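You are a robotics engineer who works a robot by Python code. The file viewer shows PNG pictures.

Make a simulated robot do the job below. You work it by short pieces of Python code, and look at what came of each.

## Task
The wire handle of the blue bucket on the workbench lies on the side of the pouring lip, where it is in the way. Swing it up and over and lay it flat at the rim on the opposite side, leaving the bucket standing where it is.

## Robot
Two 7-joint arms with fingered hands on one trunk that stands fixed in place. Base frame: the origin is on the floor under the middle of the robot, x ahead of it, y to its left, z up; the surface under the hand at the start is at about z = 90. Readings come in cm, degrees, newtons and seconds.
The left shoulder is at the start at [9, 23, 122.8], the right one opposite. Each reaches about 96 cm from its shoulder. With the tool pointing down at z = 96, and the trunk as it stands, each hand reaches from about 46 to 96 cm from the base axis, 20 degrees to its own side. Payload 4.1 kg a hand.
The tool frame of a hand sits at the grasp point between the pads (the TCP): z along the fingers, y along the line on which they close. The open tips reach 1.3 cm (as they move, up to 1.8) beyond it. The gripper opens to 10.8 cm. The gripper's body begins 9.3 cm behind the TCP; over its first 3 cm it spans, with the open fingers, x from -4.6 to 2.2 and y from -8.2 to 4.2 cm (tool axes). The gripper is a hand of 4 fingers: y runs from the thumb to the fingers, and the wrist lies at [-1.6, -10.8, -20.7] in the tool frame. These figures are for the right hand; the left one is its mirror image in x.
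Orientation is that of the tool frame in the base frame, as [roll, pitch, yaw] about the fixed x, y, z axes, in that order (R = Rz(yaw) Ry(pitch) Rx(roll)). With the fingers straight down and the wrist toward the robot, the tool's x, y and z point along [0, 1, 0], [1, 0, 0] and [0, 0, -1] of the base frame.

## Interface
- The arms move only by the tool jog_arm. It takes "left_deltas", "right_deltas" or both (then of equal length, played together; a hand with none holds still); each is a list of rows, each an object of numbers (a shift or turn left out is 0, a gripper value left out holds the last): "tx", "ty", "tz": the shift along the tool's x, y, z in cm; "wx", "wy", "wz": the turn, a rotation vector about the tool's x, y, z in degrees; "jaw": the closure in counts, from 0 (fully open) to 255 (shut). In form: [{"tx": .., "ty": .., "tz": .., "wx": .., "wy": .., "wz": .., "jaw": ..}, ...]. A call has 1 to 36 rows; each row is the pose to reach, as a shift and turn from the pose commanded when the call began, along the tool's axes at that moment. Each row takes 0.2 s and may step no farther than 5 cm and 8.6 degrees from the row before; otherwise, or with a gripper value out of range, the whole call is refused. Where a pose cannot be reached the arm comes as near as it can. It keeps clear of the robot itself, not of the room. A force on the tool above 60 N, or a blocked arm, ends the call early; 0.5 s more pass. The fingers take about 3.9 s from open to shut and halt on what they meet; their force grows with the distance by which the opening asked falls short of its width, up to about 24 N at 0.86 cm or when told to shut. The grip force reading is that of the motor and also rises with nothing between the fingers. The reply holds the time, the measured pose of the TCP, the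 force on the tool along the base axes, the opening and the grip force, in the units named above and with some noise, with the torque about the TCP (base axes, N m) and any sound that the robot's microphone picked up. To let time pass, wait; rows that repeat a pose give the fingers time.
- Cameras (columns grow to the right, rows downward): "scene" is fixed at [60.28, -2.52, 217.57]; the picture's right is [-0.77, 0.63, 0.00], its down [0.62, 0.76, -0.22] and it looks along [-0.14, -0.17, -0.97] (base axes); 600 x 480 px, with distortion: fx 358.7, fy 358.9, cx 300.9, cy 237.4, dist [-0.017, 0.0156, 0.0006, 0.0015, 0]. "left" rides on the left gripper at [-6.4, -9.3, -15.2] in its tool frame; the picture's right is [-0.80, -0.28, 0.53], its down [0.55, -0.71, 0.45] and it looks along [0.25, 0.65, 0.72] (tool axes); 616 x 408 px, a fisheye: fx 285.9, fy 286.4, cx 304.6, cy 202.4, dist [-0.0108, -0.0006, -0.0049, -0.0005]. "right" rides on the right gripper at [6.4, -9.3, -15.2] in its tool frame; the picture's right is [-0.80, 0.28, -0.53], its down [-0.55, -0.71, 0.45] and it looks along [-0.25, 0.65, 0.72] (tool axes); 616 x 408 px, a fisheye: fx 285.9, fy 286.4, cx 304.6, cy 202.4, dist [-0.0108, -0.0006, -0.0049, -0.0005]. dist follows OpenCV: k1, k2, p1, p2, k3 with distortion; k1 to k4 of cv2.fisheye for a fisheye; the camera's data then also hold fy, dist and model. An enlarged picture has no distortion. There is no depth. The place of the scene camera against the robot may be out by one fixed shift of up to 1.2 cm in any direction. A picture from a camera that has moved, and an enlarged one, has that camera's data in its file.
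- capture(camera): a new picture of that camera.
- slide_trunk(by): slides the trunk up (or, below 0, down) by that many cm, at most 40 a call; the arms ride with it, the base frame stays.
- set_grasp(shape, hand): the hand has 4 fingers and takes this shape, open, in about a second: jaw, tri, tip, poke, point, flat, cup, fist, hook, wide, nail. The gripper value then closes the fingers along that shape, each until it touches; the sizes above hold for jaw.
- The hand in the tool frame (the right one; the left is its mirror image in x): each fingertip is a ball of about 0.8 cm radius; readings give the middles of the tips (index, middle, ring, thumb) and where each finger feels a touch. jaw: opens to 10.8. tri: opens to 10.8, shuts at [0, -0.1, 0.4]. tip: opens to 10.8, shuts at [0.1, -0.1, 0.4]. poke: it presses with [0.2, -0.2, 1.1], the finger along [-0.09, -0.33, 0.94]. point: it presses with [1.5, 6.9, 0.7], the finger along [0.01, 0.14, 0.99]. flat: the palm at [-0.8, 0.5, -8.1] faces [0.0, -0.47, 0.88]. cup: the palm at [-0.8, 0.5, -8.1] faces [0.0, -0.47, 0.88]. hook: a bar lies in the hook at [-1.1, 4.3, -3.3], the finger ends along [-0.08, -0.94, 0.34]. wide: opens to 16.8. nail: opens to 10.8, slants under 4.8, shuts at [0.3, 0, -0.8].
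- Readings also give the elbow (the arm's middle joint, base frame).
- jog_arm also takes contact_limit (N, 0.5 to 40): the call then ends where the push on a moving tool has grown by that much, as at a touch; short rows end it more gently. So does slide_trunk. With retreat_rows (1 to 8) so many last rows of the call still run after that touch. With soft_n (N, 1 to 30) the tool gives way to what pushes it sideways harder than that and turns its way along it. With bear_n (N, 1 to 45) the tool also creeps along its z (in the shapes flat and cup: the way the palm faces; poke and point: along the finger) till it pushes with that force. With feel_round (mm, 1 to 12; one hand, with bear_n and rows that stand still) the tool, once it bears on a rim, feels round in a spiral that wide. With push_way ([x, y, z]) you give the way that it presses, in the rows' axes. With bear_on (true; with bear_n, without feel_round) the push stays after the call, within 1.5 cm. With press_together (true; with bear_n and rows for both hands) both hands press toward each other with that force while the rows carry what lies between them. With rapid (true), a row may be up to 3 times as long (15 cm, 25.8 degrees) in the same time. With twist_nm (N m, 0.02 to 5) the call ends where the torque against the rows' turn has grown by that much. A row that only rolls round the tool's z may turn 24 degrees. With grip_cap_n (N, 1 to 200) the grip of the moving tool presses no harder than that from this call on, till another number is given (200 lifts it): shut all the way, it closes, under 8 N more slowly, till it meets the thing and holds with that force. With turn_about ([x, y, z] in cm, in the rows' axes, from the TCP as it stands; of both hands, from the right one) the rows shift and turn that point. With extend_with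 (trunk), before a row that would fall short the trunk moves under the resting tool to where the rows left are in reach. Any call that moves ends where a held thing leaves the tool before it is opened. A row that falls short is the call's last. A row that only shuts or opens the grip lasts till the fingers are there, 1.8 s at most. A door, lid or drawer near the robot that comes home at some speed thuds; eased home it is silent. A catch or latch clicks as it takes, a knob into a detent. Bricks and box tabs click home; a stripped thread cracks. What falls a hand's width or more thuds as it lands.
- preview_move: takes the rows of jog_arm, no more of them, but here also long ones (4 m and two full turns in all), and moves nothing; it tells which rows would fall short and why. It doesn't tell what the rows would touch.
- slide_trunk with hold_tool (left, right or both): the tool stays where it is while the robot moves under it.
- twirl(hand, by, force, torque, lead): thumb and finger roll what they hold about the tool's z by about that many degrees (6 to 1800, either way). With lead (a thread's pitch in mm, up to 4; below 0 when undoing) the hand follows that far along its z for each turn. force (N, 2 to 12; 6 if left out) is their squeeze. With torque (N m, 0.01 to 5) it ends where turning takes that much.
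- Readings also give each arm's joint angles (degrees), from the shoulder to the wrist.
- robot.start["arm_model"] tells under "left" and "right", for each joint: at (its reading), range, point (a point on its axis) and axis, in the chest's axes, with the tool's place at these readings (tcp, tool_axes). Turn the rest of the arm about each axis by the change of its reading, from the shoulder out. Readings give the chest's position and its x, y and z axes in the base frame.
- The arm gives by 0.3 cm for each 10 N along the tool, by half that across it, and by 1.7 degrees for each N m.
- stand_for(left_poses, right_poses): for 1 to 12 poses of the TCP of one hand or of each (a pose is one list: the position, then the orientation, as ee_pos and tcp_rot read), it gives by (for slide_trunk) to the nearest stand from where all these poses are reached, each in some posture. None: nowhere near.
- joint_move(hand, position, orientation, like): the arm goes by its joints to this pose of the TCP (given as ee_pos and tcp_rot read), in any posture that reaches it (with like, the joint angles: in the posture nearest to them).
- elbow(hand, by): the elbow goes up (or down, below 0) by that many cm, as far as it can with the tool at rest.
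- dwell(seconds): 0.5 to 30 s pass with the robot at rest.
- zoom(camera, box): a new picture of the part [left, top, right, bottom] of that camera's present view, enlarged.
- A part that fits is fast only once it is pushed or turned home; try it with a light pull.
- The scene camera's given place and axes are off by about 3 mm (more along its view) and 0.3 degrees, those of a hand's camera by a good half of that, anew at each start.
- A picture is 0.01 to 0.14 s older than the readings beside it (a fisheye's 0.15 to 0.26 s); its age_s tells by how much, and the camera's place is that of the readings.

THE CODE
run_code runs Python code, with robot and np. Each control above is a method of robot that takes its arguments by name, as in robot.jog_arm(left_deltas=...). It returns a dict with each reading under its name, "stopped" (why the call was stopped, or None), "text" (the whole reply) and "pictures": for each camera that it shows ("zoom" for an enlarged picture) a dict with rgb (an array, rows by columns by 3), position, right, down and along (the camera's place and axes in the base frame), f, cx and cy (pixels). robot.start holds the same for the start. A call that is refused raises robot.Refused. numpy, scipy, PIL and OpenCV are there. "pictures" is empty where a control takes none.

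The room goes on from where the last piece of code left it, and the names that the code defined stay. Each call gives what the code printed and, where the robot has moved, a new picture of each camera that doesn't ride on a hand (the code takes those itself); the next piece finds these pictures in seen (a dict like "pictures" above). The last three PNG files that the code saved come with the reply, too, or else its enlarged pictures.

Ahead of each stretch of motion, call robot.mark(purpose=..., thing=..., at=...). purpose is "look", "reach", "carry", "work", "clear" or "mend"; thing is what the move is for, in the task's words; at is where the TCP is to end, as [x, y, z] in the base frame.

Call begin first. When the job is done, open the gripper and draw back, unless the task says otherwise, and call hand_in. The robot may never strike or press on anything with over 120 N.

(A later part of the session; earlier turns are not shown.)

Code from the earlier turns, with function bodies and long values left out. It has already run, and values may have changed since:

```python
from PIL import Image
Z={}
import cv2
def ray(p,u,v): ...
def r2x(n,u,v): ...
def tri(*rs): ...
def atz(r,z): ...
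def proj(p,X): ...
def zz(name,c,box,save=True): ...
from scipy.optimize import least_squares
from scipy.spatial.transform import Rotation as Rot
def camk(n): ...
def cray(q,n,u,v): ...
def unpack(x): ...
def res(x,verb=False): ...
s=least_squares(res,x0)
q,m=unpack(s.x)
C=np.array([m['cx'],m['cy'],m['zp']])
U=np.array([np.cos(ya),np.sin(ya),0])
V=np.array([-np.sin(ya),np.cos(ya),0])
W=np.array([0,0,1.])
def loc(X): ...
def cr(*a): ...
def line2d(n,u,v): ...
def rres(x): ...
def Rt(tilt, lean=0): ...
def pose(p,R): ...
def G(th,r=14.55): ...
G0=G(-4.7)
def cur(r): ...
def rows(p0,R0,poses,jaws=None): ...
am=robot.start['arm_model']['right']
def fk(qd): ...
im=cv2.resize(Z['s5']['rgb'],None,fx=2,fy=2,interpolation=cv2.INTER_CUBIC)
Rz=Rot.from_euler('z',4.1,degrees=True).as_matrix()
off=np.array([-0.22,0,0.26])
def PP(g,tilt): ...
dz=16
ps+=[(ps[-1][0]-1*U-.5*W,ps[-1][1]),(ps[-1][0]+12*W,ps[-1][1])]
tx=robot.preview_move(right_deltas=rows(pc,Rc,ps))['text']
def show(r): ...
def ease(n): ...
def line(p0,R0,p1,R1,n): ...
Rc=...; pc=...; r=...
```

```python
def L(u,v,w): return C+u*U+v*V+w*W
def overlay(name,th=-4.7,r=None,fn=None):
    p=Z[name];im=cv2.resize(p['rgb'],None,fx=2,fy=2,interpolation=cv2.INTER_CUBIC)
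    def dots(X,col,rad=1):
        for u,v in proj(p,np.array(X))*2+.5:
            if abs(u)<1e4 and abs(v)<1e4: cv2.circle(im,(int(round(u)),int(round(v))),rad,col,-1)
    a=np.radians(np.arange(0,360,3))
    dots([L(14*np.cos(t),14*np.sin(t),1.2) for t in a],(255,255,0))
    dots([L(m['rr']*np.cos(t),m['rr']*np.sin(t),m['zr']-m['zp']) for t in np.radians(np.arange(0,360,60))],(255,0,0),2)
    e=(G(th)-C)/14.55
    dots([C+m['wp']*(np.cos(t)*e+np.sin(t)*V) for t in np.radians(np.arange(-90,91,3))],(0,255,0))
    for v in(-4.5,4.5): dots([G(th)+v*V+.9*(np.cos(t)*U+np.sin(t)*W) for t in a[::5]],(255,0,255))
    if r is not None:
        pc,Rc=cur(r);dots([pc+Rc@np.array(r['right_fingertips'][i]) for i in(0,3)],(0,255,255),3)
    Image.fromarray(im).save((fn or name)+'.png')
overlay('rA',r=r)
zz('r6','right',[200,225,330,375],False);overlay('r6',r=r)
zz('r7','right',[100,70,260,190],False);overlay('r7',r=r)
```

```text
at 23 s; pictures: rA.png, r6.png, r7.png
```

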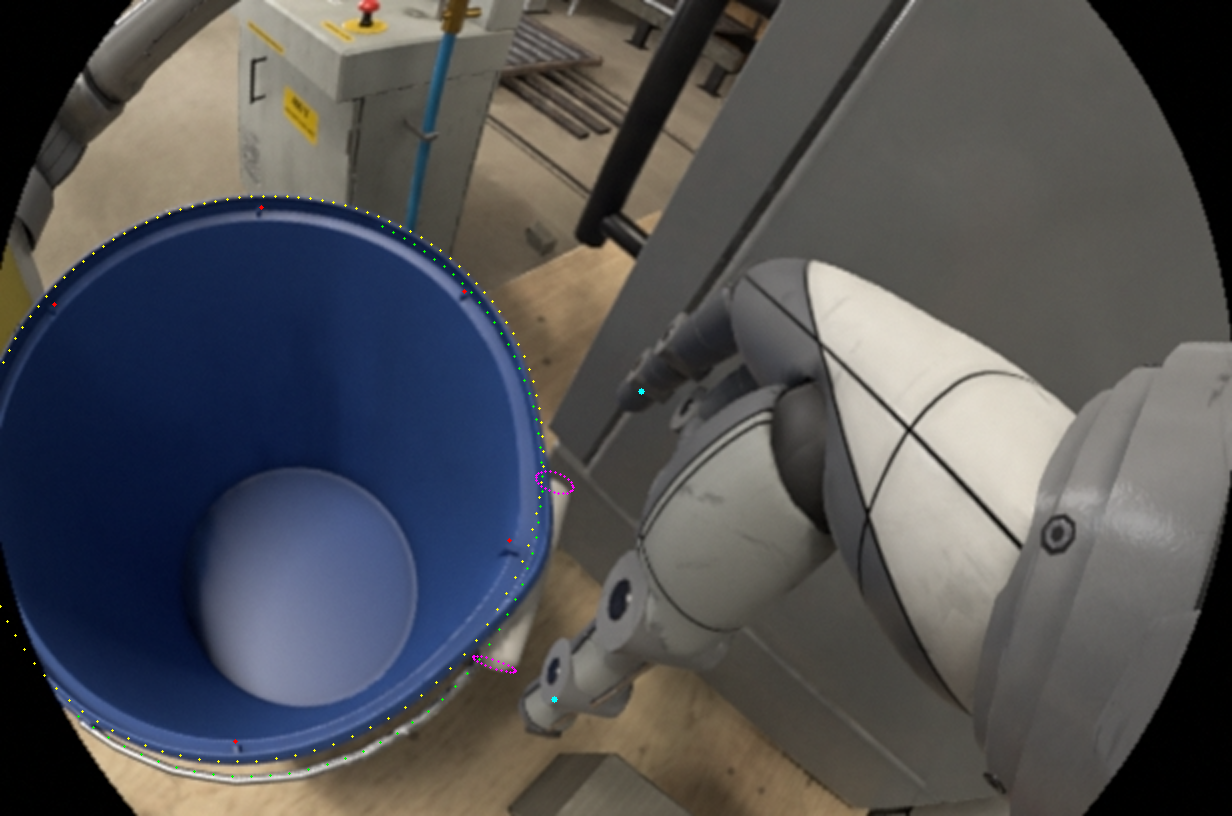

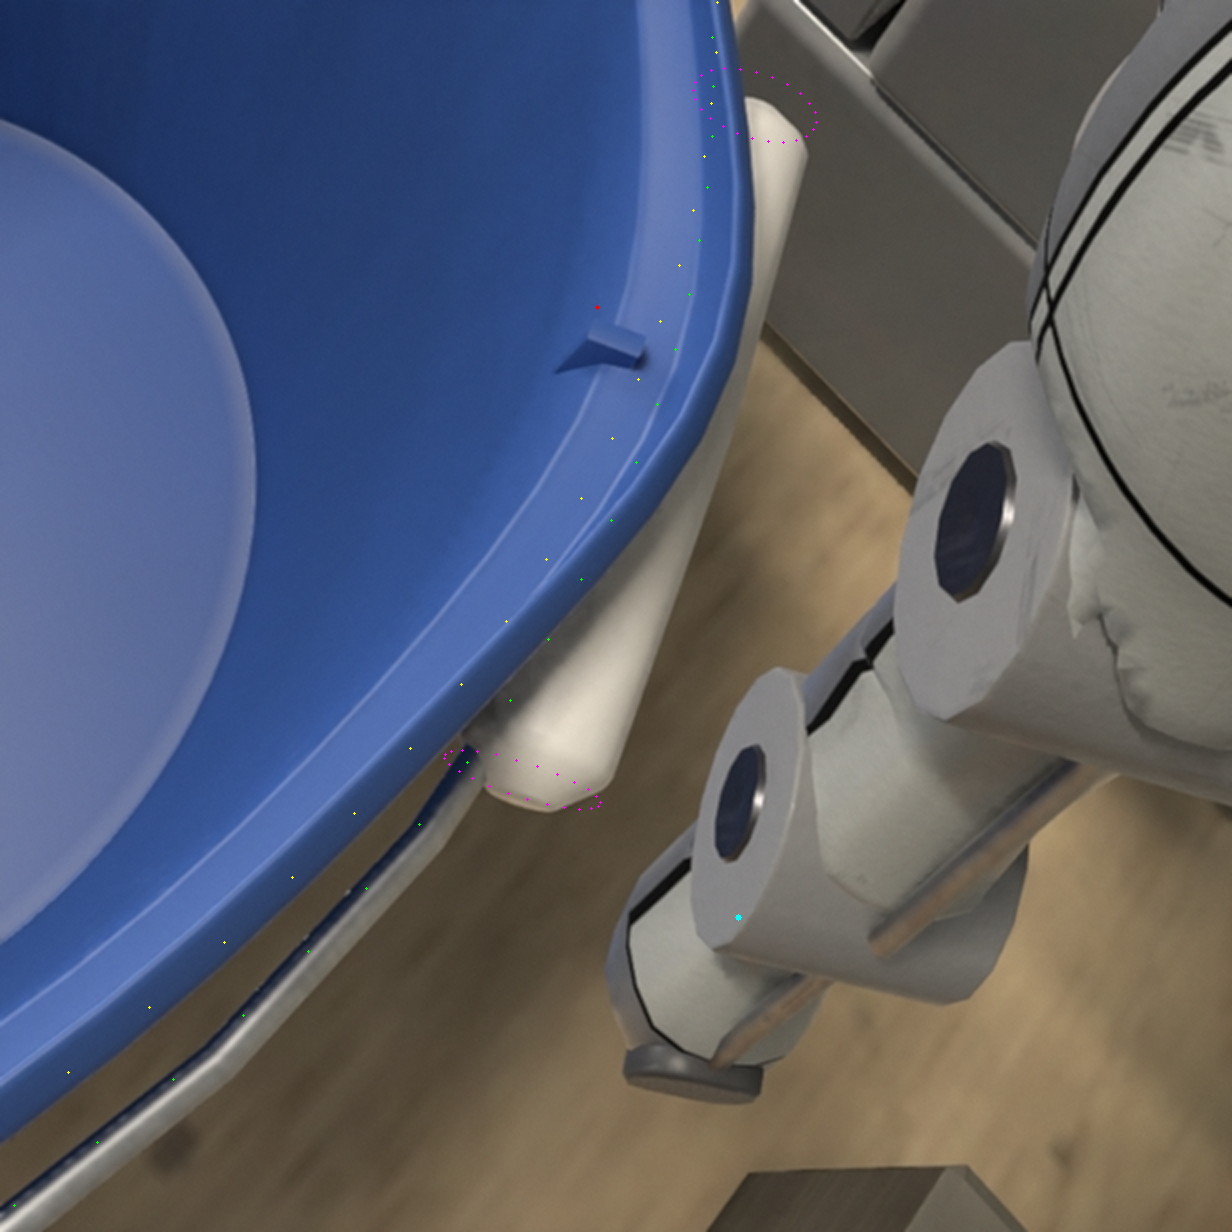

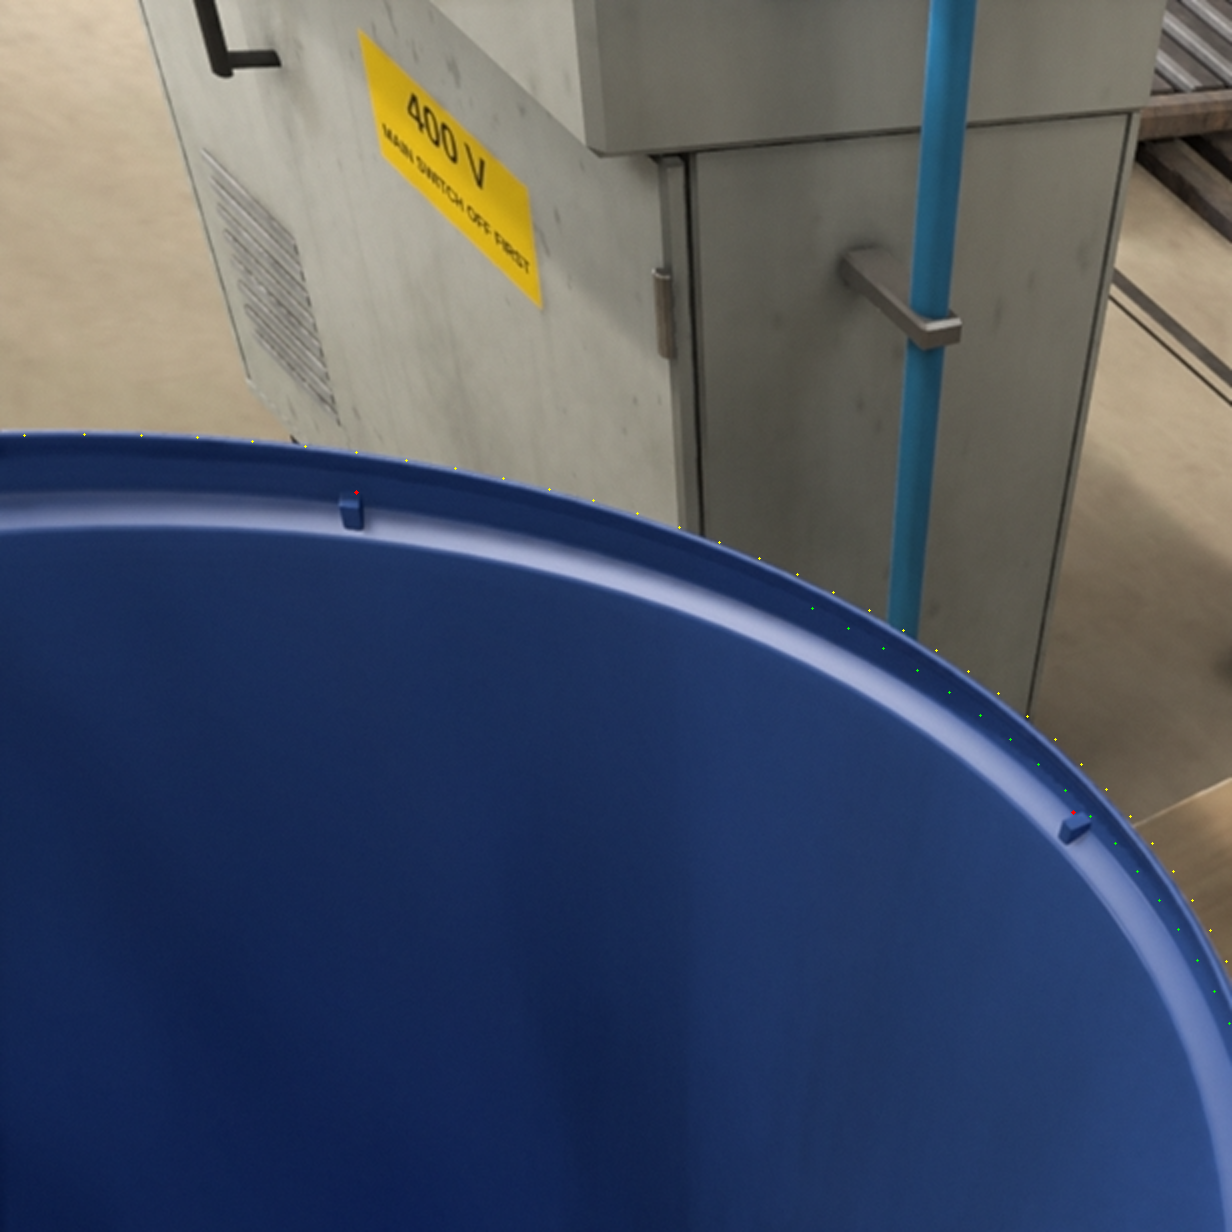

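```python
zz('r8','right',[285,150,365,230],False);overlay('r8',r=r)
pl=robot.capture(camera='left')['pictures']['left']
pc,Rc=cur(r)
uv=proj(pl,np.array([G0,pc+Rc@r['right_fingertips'][0],pc+Rc@r['right_fingertips'][3]]));print(uv)
c=uv.mean(0)
print(zz('l6','left',[int(c[0]-38),int(c[1]-40),min(616,int(c[0]+32)),int(c[1]+40)],False));overlay('l6',r=r)
zz('s7','scene',[225,260,300,325],False);overlay('s7',r=r)
```

```text
[[582.90329291 172.90852079]
 [552.46482287 147.2987225 ]
 [618.79874549 121.69169306]]
1.04 times; it has an f, cx and cy of its own
at 27 s; pictures: r8.png, l6.png, s7.png
```

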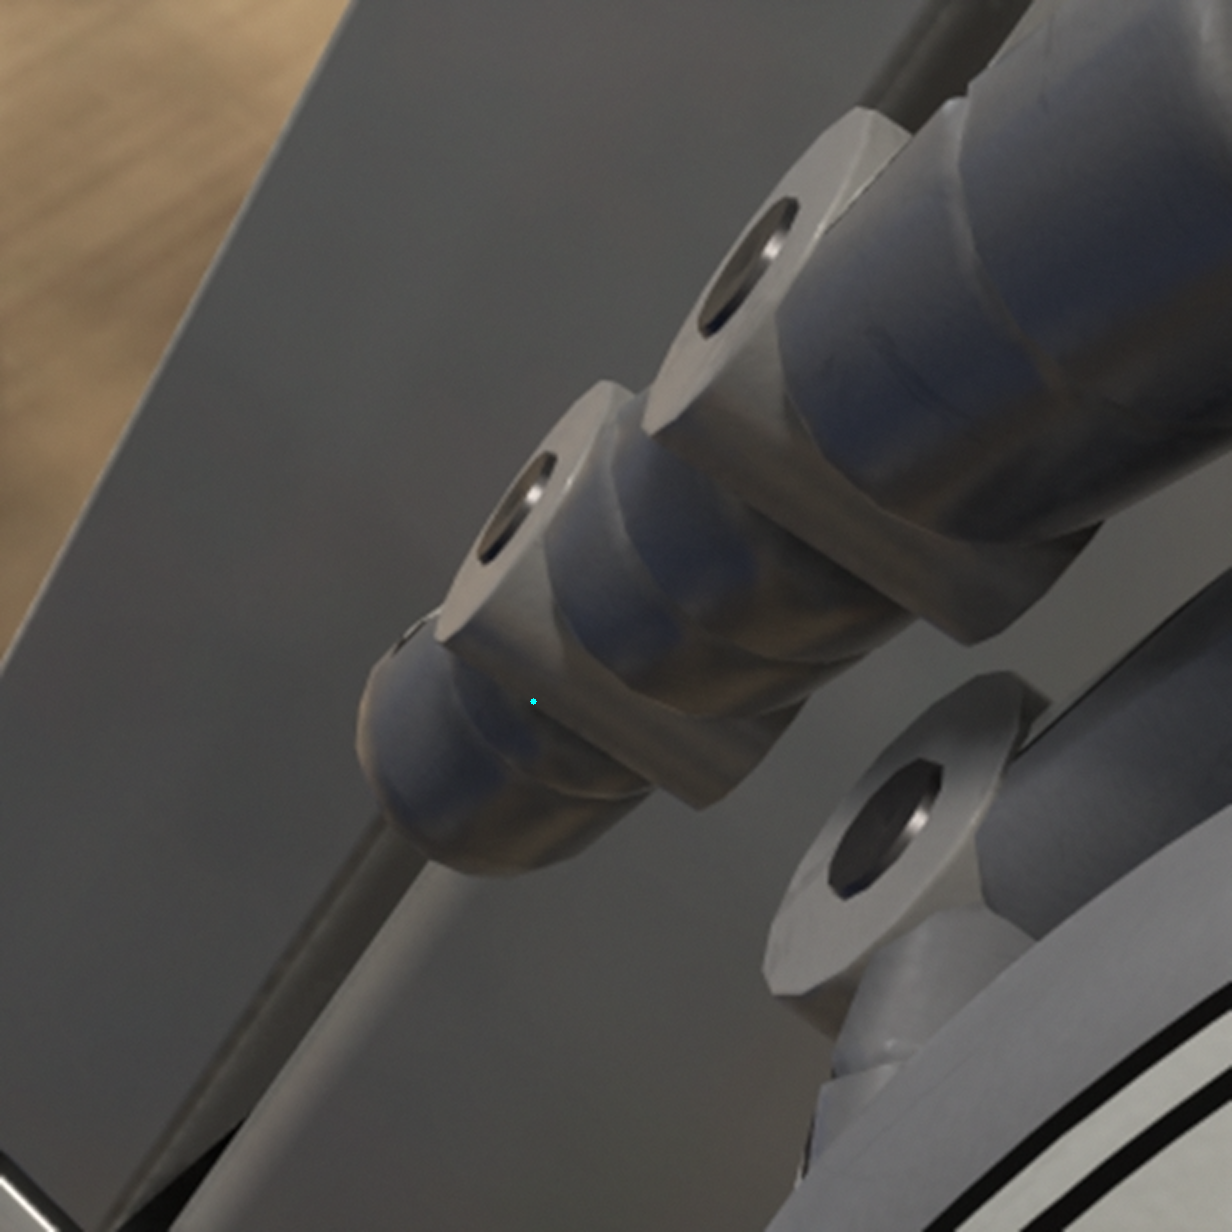

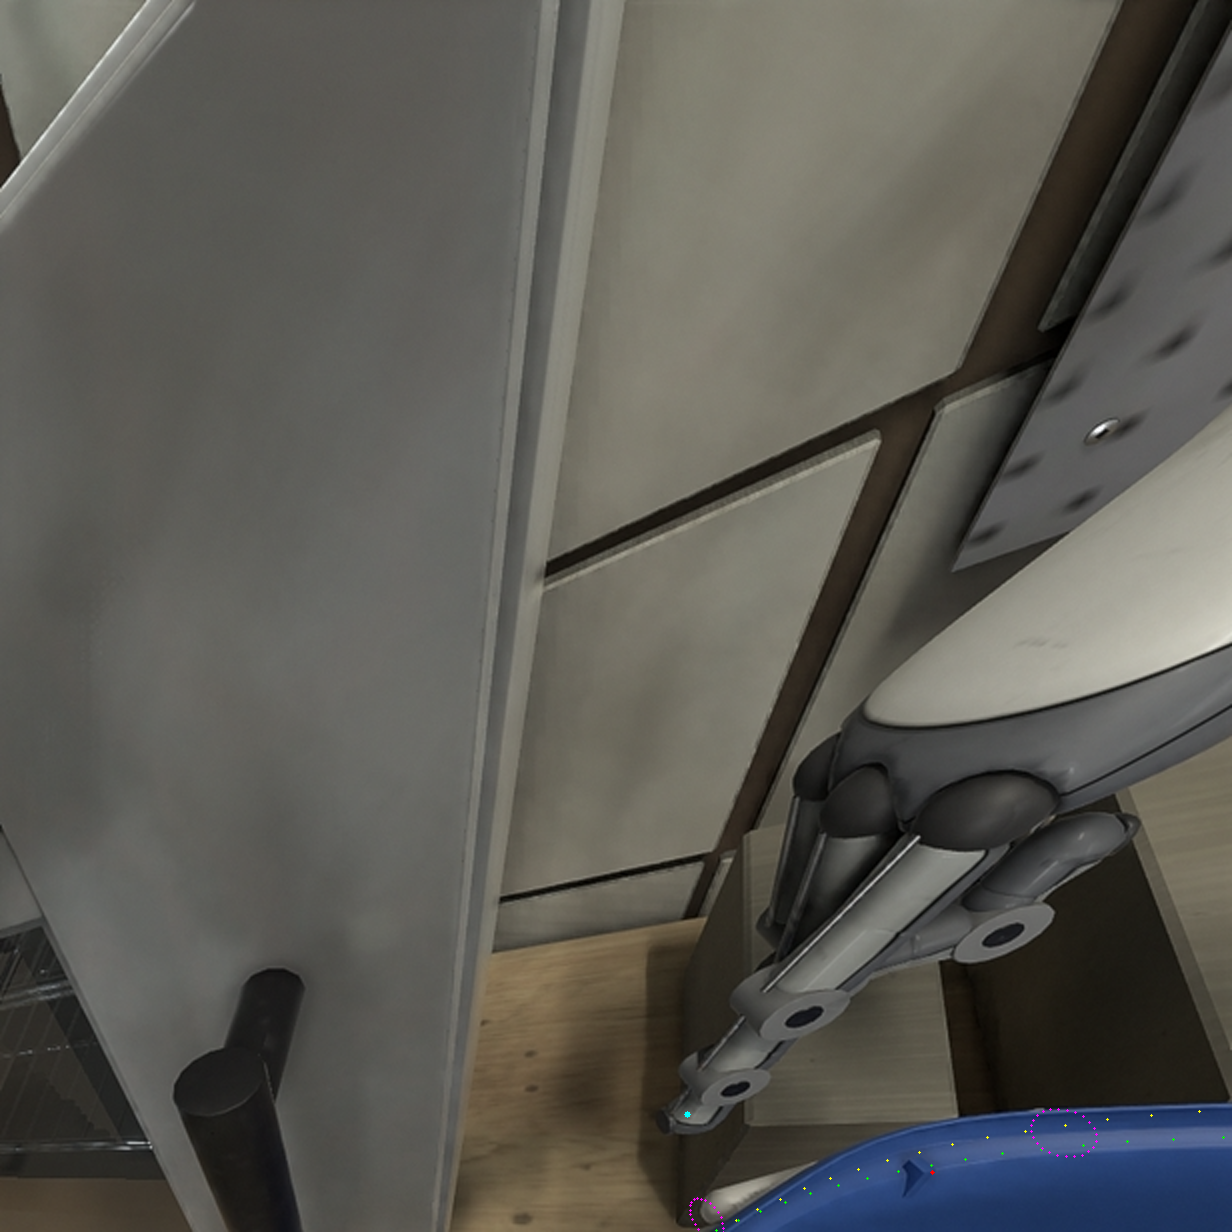

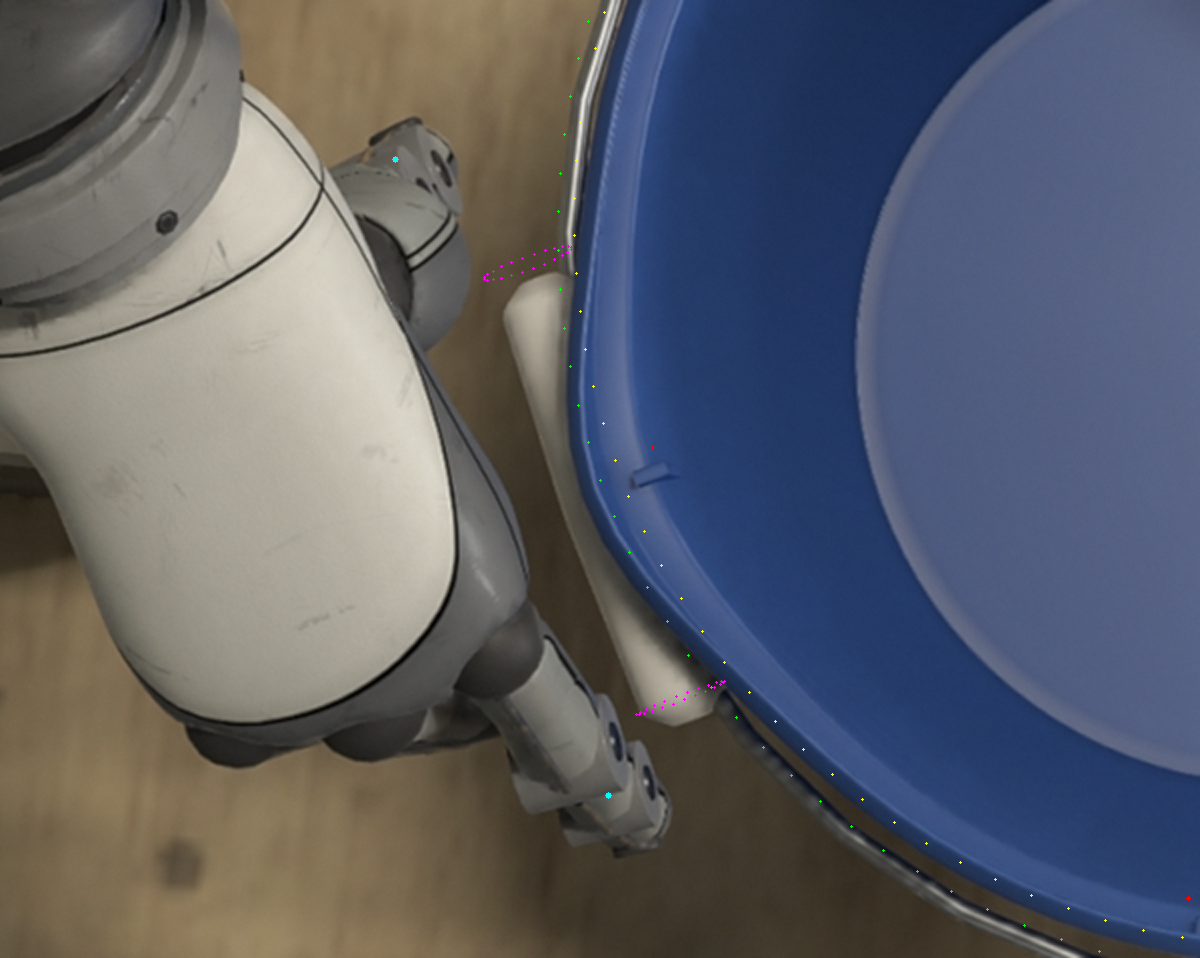

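```python
def cray(q,n,u,v):
    o,d=r2x(n,u,v);k=camk(n);p=Z[n];A=np.c_[p['right'],p['down'],p['along']]
    return o+A@q[6*k:6*k+3],Rot.from_rotvec(A@np.radians(q[6*k+3:6*k+6])).apply(d)
pA,RA=cur(r);ftA=np.array(r['right_fingertips'])
def res2(x,verb=False):
    out=list(res(x[:43]));q,m=unpack(x)
    def P(r,a,z): return np.array([m['cx']+r*np.cos(np.radians(m['yaw']+a)),m['cy']+r*np.sin(np.radians(m['yaw']+a)),z])
    def ob(X,n,u,v,s=0.06):
        o,d=cray(q,n,u,v);e=np.cross(X-o,d)
        if verb: print(n,u,v,np.linalg.norm(e).round(2))
        out.extend(e/s)
    for a,o in [(0,('r6',592,328)),(60,('r7',1066,826)),(120,('r7',351,504)),(300,('rA',238,745)),(180,('rA',54,309)),(0,('l6',924,1171))]:
        ob(P(m['rr'],a,m['zr']),*o,s=.08)
    ug,zg,rg=x[43:46];Vv=P(1,90,0)-P(0,0,0);g=P(ug,0,zg)
    for a in [('s2',292,338),('s2',449,790),('r2',898,662),('r2',640,380),('l3',740,224),('l5',780,456),('l5',100,579),('r6',807,156),('r6',612,777)]:
        o,d=cray(q,*a);n=np.cross(d,Vv);n/=np.linalg.norm(n);e=abs((g-o)@n)-rg
        if verb: print('grip',a,round(e,2))
        out.append(e/.06)
    ob(g-4.5*Vv,'r6',530,795,s=.12);ob(g-4.5*Vv,'s2',328,292,s=.12);ob(g+4.5*Vv,'s2',514,797,s=.12)
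    di,dt=x[46:49],x[49:52]
    I=pA+RA@(ftA[0]+di);T=pA+RA@(ftA[3]+dt)
    ob(I,'r8',490,742,.08);ob(I,'l6',688,1117,.15);ob(I,'s7',632,817,.12);ob(T,'r6',712,968,.08);ob(T,'s7',410,160,.15)
    out.extend(np.r_[di,dt]/np.array([.12,.2,.3]*2));out.append((rg-.9)/.08)
    return np.array(out)
s2=least_squares(res2,np.r_[np.zeros(18),s.x[18:],14.5,113.6,.9,np.zeros(6)]);res2(s2.x,True)
q2,m2=unpack(s2.x)
print(q2.round(2).reshape(3,6),{k:round(float(v),2) for k,v in m2.items()},s2.x[43:].round(2))
sd=np.sqrt(np.diag(np.linalg.inv(s2.jac.T@s2.jac)));print(sd[18:26].round(2),sd[43:].round(2))
```

```text
r6 592 328 0.02
r7 1066 826 0.09
r7 351 504 0.05
rA 238 745 0.03
rA 54 309 0.06
l6 924 1171 0.11
grip ('s2', 292, 338) -0.01
grip ('s2', 449, 790) 0.01
grip ('r2', 898, 662) -0.01
grip ('r2', 640, 380) 0.01
grip ('l3', 740, 224) 0.01
grip ('l5', 780, 456) -0.07
grip ('l5', 100, 579) 0.03
grip ('r6', 807, 156) 0.01
grip ('r6', 612, 777) 0.01
r6 530 795 0.09
s2 328 292 0.07
s2 514 797 0.09
r8 490 742 0.03
l6 688 1117 0.03
s7 632 817 0.07
r6 712 968 0.02
s7 410 160 0.05
[[-0.39 -0.2   0.28  0.02 -0.03  0.  ]
 [-0.01  0.01  0.01  0.1  -0.18 -0.05]
 [ 0.09 -0.13  0.05 -0.03  0.19 -0.21]] {'cx': 50.37, 'cy': -10.88, 'yaw': -18.44, 'zp': 114.59, 'wp': 14.64, 'rr': 13.3, 'zr': 115.53, 'zb': 89.67} [ 1.4550e+01  1.1346e+02  8.8000e-01 -5.0000e-02  4.0000e-02  1.7000e-01
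 -3.0000e-02 -2.1000e-01 -6.0000e-02]
[0.07 0.06 0.13 0.26 0.06 0.06 0.17 0.8 ] [0.09 0.32 0.06 0.09 0.1  0.15 0.09 0.1  0.22]
at 27 s; pictures: none, as the robot has not moved
```

```python
q,m=q2,m2
C=np.array([m['cx'],m['cy'],m['zp']]);ya=np.radians(m['yaw']);U=np.array([np.cos(ya),np.sin(ya),0]);V=np.array([-np.sin(ya),np.cos(ya),0]);B=np.array([U,V,W])
def G(th,r=14.6): return C+r*(np.cos(np.radians(th))*U+np.sin(np.radians(th))*W)
Rz=Rot.from_euler('z',3.3,degrees=True).as_matrix();off=np.array([-0.32,-0.08,0.3])
_proj=proj
def fixcam(name):
    p=dict(Z[name]);k=camk(name);A=np.c_[p['right'],p['down'],p['along']];Rr=Rot.from_rotvec(A@np.radians(q[6*k+3:6*k+6]))
    p['position']=p['position']+A@q[6*k:6*k+3]
    for a in('right','down','along'): p[a]=Rr.apply(p[a])
    Z['_'+name]=p;return '_'+name
def look(name,c,box,th,r):
    zz(name,c,box,False);overlay(fixcam(name),th=th,r=r,fn=name)
G0=G(-4.8)
p2,R2=PP(G0,12)
robot.mark(purpose='reach',thing='wire handle of the blue bucket',at=p2.round(1).tolist())
pc,Rc=cur(r)
r=robot.jog_arm(right_deltas=rows(pc,Rc,line(pc,Rc,p2,R2,10)),contact_limit=3.5);show(r);print(p2)
look('r9','right',[225,165,375,385],-4.5,r)
look('s8','scene',[225,260,300,325],-4.5,r)
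```

```text
None
t: 31.0
right_ee_pos: [64.02, -15.52, 113.65]
right_tcp_rot: [-179.1, -12.0, 158.2]
right_wrist_force: [0.8, -0.6, -0.1]
right_torque: [0.0, -0.03, -0.02]
right_gripper_width: 9.99
right_finger_force: 0.1
right_shape: tip
right_fingertips: [[-0.02, 6.08, 0.3], [-1.01, -0.43, -5.15], [-2.73, -0.67, -6.0], [-0.73, -6.17, 0.19]]
right_joint angles: [89.6, 52.8, -36.4, 81.3, 114.1, -96.2, -4.5]
right_elbow: [41.6, -42.46, 113.94]
right joints allow a turn about the tool's z of: [170.0, -40.0]
trunk travel left (down, up): [-54.5, 39.5]
chest position: [0.47, -0.07, 103.89]
[ 63.97323217 -15.31039544 113.72500301]
at 32 s; pictures: scene, r9.png, s8.png
```

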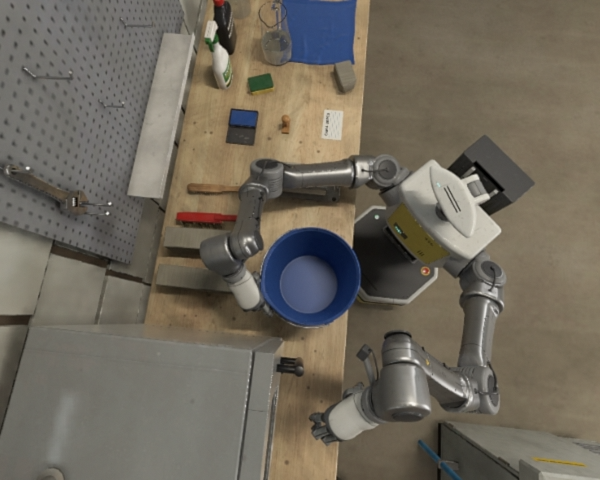

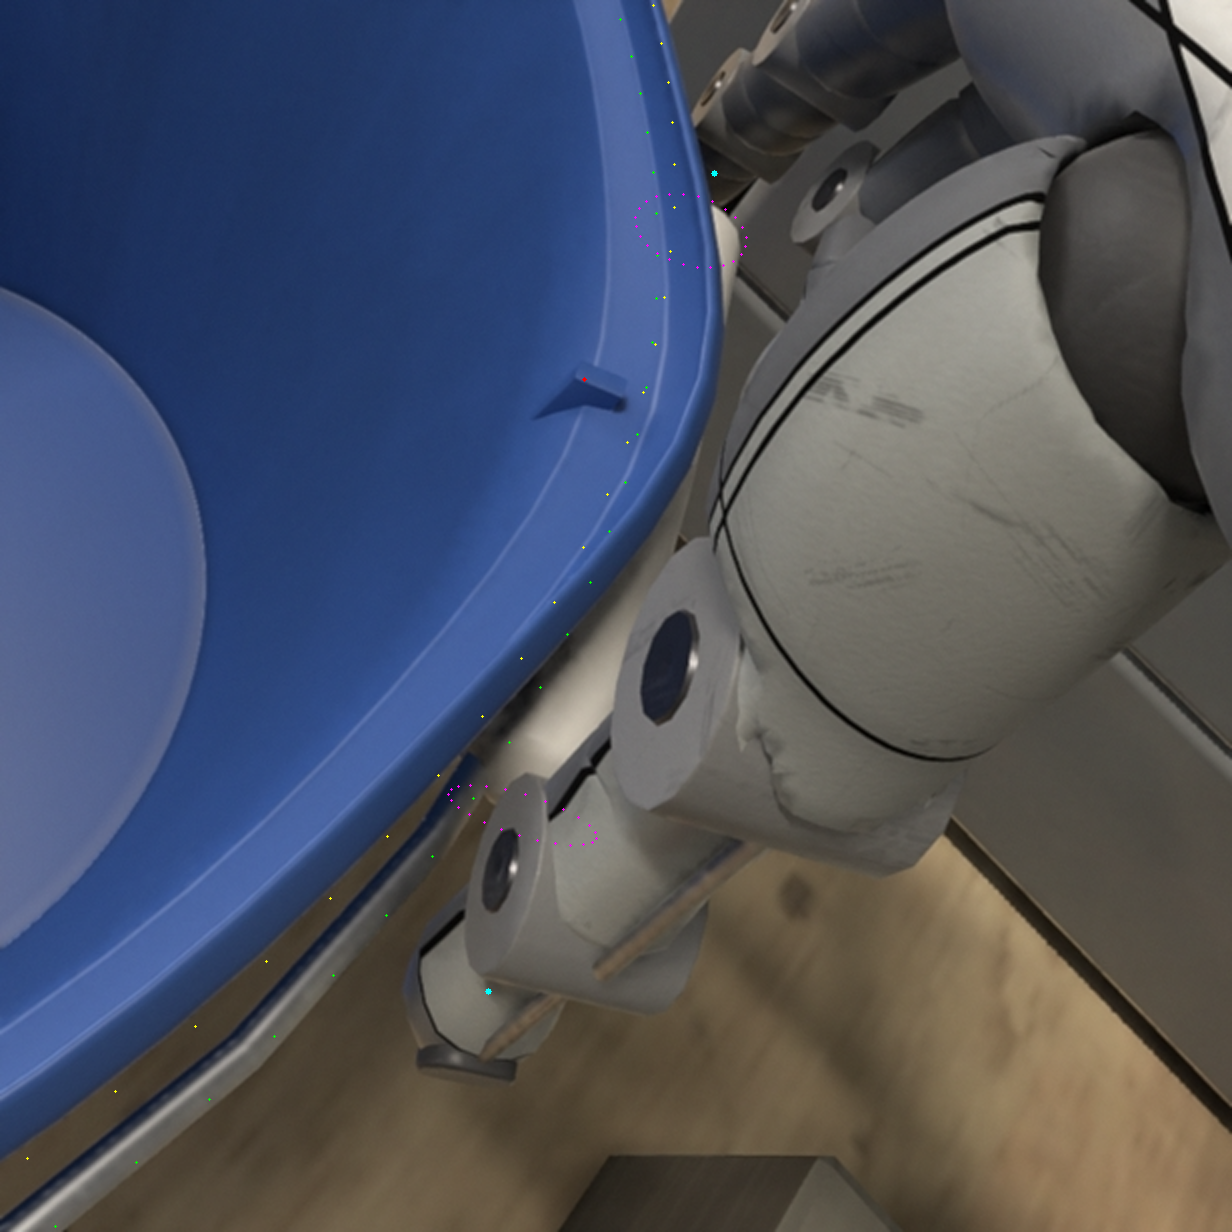

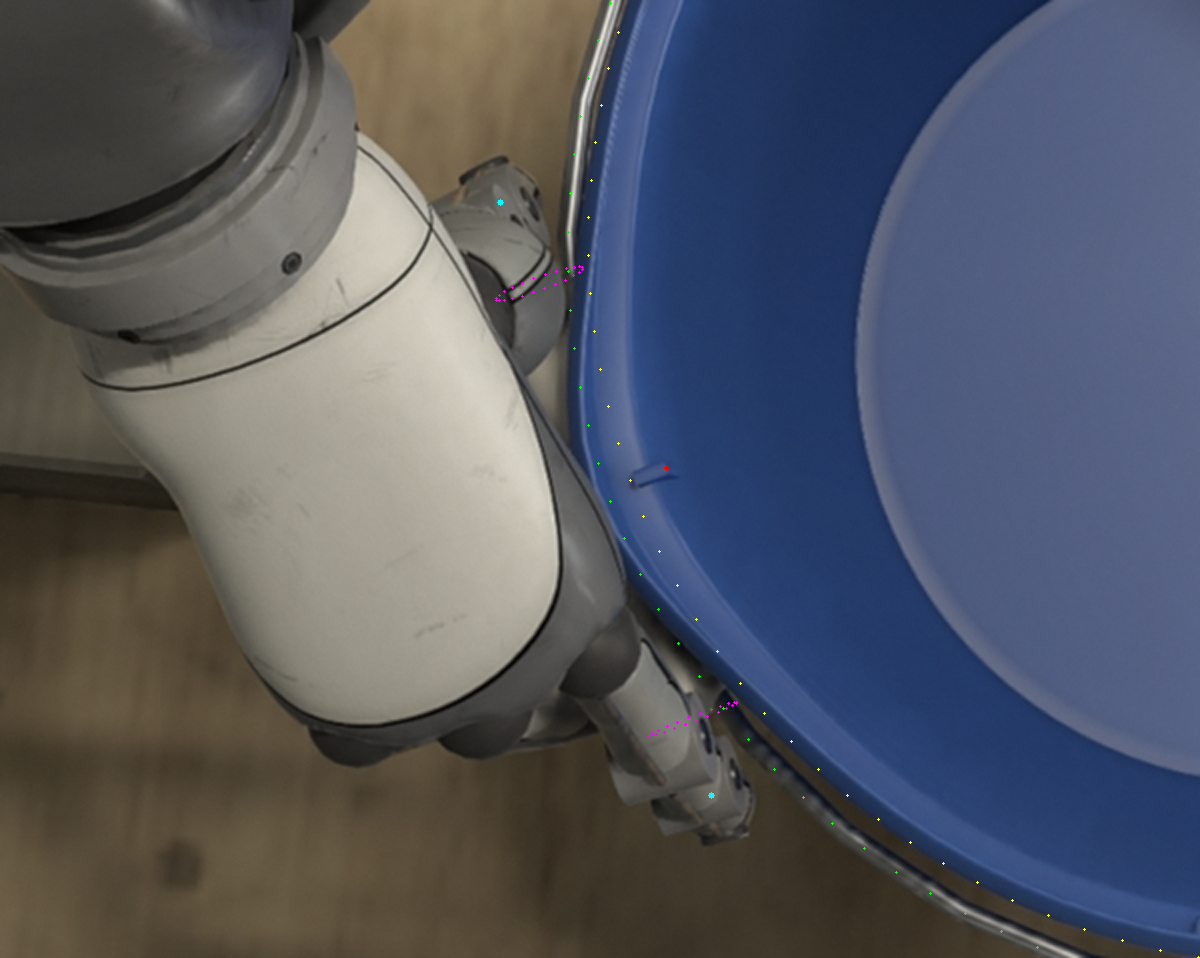

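```python
r=robot.jog_arm(right_deltas=[{'ty':0.15,'jaw':255},{'ty':0.15,'jaw':255},{'ty':0.15},{'ty':0.15},{'ty':0.15},{'ty':0.15}],grip_cap_n=6);show(r)
look('r9','right',[225,165,375,385],-4.5,r)
look('s8','scene',[225,260,300,325],-4.5,r)
pc,Rc=cur(r);print([loc(pc+Rc@r['right_fingertips'][i]) for i in (0,3)])
```

```text
None
t: 36.0
right_ee_pos: [64.16, -15.3, 113.71]
right_tcp_rot: [-179.1, -12.0, 158.2]
right_wrist_force: [-0.6, -1.1, -0.4]
right_mean force: [0.03, -0.18, 0.05]
right_torque: [0.04, 0.02, -0.03]
right_gripper_width: 8.81
right_finger_force: 5.4
right_shape: tip
right_fingertips: [[-0.02, 4.92, 0.48], [-1.0, -0.48, -5.76], [-2.68, -0.66, -6.56], [-0.58, -5.36, 0.35]]
right_touch: [[-0.04, 4.39, 0.21], -, -, [-0.48, -4.59, -0.02]]
right_joint angles: [89.7, 52.6, -36.4, 81.2, 114.0, -96.1, -4.5]
right_elbow: [41.38, -42.78, 114.35]
right joints allow a turn about the tool's z of: [170.0, -40.0]
trunk travel left (down, up): [-54.5, 39.5]
chest position: [0.48, -0.07, 103.89]
[array([14.67,  5.08, -1.43]), array([14.67, -5.22, -1.26])]
at 36 s; pictures: scene, r9.png, s8.png
```

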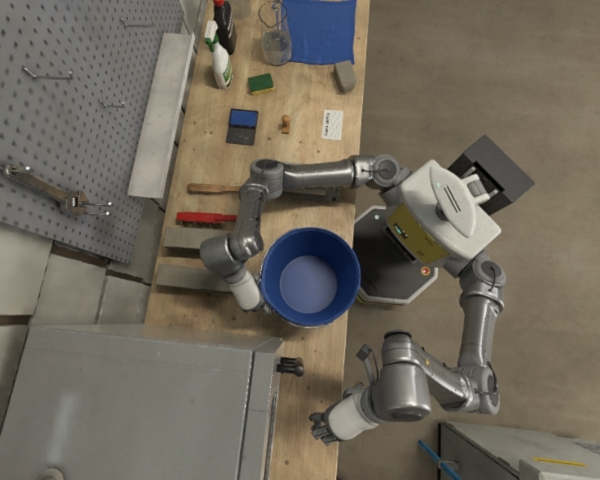

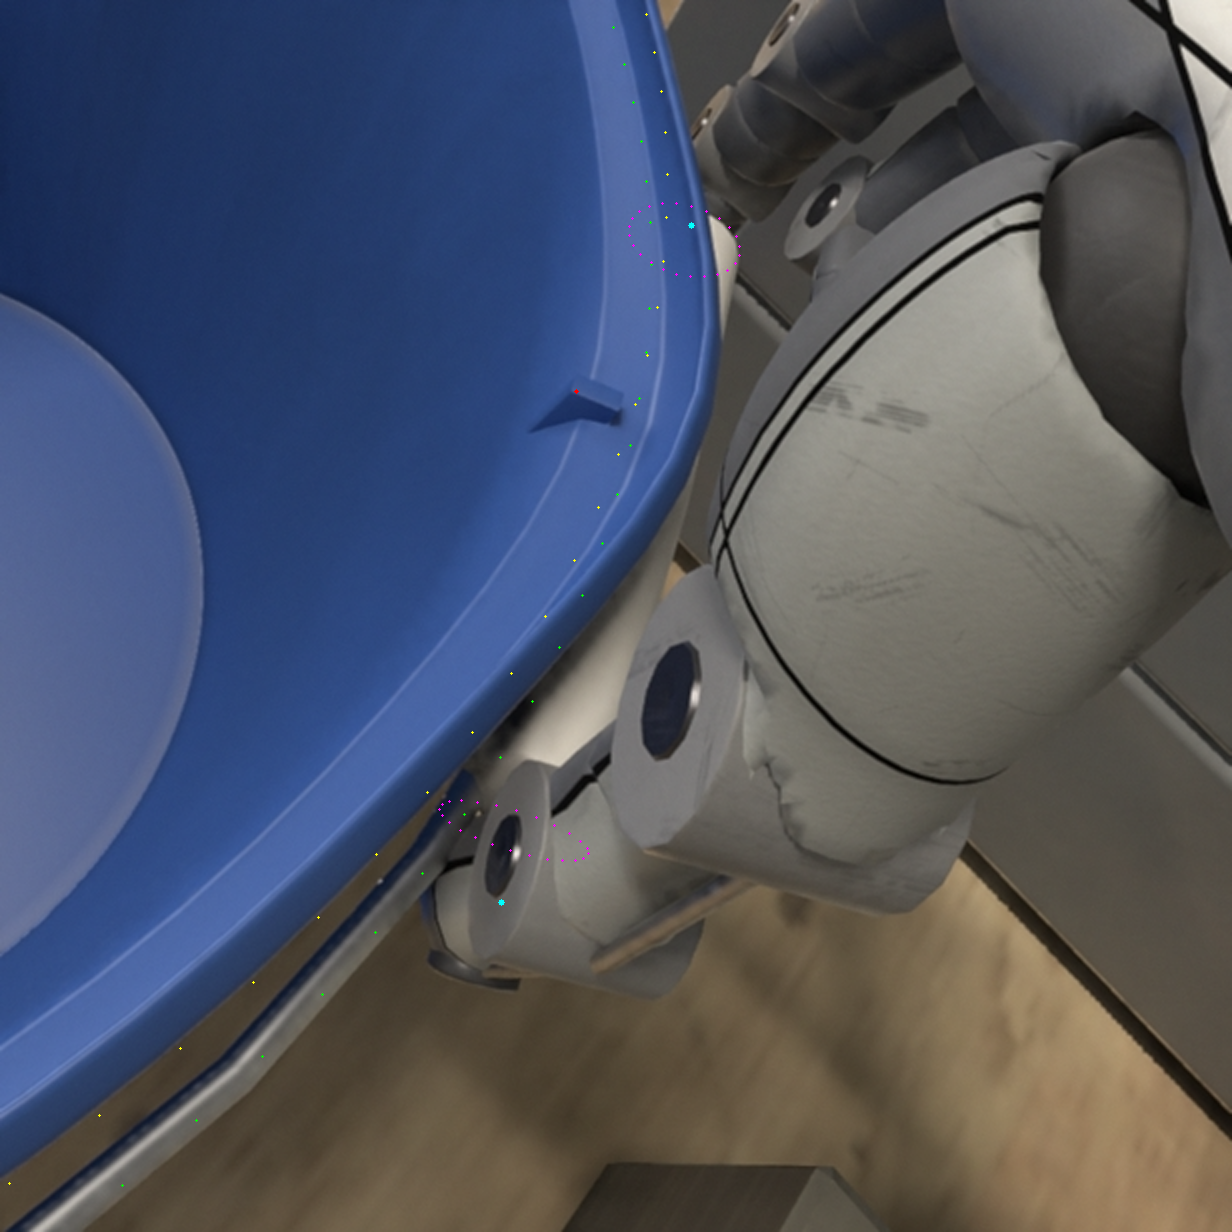

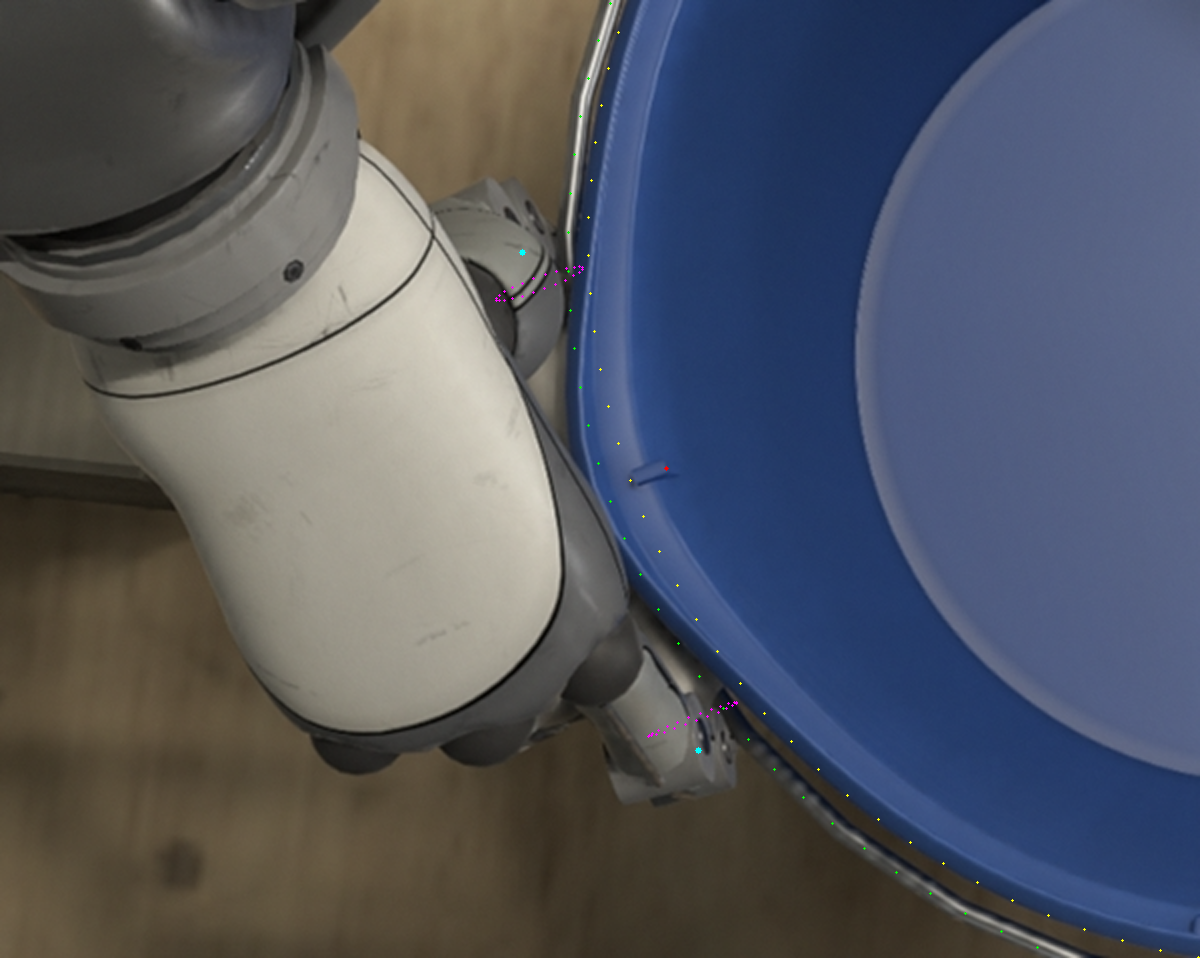

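```python
off=np.array([-0.26,-0.1,0.1])
pcm=(pc+p2+R2@np.array([0,0.05,0]))/2
g=loc(pcm+Rc@off);Rg=np.hypot(g[0],g[2]);th0=np.degrees(np.arctan2(g[2],g[0]));vg=g[1];print(g,Rg,th0)
def tilt(th): return 12-20*(th-th0)/(180-2*th0)
def AP(th,dr=0): return PP(G(th,Rg+dr)+vg*V,tilt(th))
robot.mark(purpose='work',thing='wire handle of the blue bucket',at=AP(184.5)[0].round(1).tolist())
r=robot.jog_arm(right_deltas=rows(*AP(th0),[AP(th0+(20-th0)*s) for s in ease(9)]),contact_limit=4);show(r)
look('r9','right',[180,165,375,385],20,r)
look('s8','scene',[235,215,375,335],20,r)
pc,Rc=cur(r);print(loc(pc+Rc@off),loc(G(20,Rg)))
```

```text
[14.62  0.04 -1.02] 14.655538202331567 -3.9909130984297803
None
t: 39.2
right_ee_pos: [63.36, -14.91, 119.65]
right_tcp_rot: [-179.2, -9.5, 158.0]
right_wrist_force: [1.4, -1.0, -0.1]
right_torque: [-0.03, -0.04, -0.01]
right_gripper_width: 8.94
right_finger_force: 6.3
right_shape: tip
right_fingertips: [[-0.02, 4.92, 0.48], [-1.03, -0.33, -6.23], [-2.72, -0.45, -7.13], [-0.58, -5.36, 0.35]]
right_touch: [[0.09, 4.31, 0.32], -, -, [-0.58, -4.57, -0.05]]
right_joint angles: [96.4, 51.5, -35.6, 76.5, 113.5, -100.3, -3.6]
right_elbow: [41.49, -40.42, 117.79]
right joints allow a turn about the tool's z of: [160.0, -40.0]
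trunk travel left (down, up): [-54.5, 39.5]
chest position: [0.48, -0.06, 103.89]
[13.83  0.17  4.92] [13.77 -0.    5.01]
at 39 s; pictures: scene, r9.png, s8.png
```

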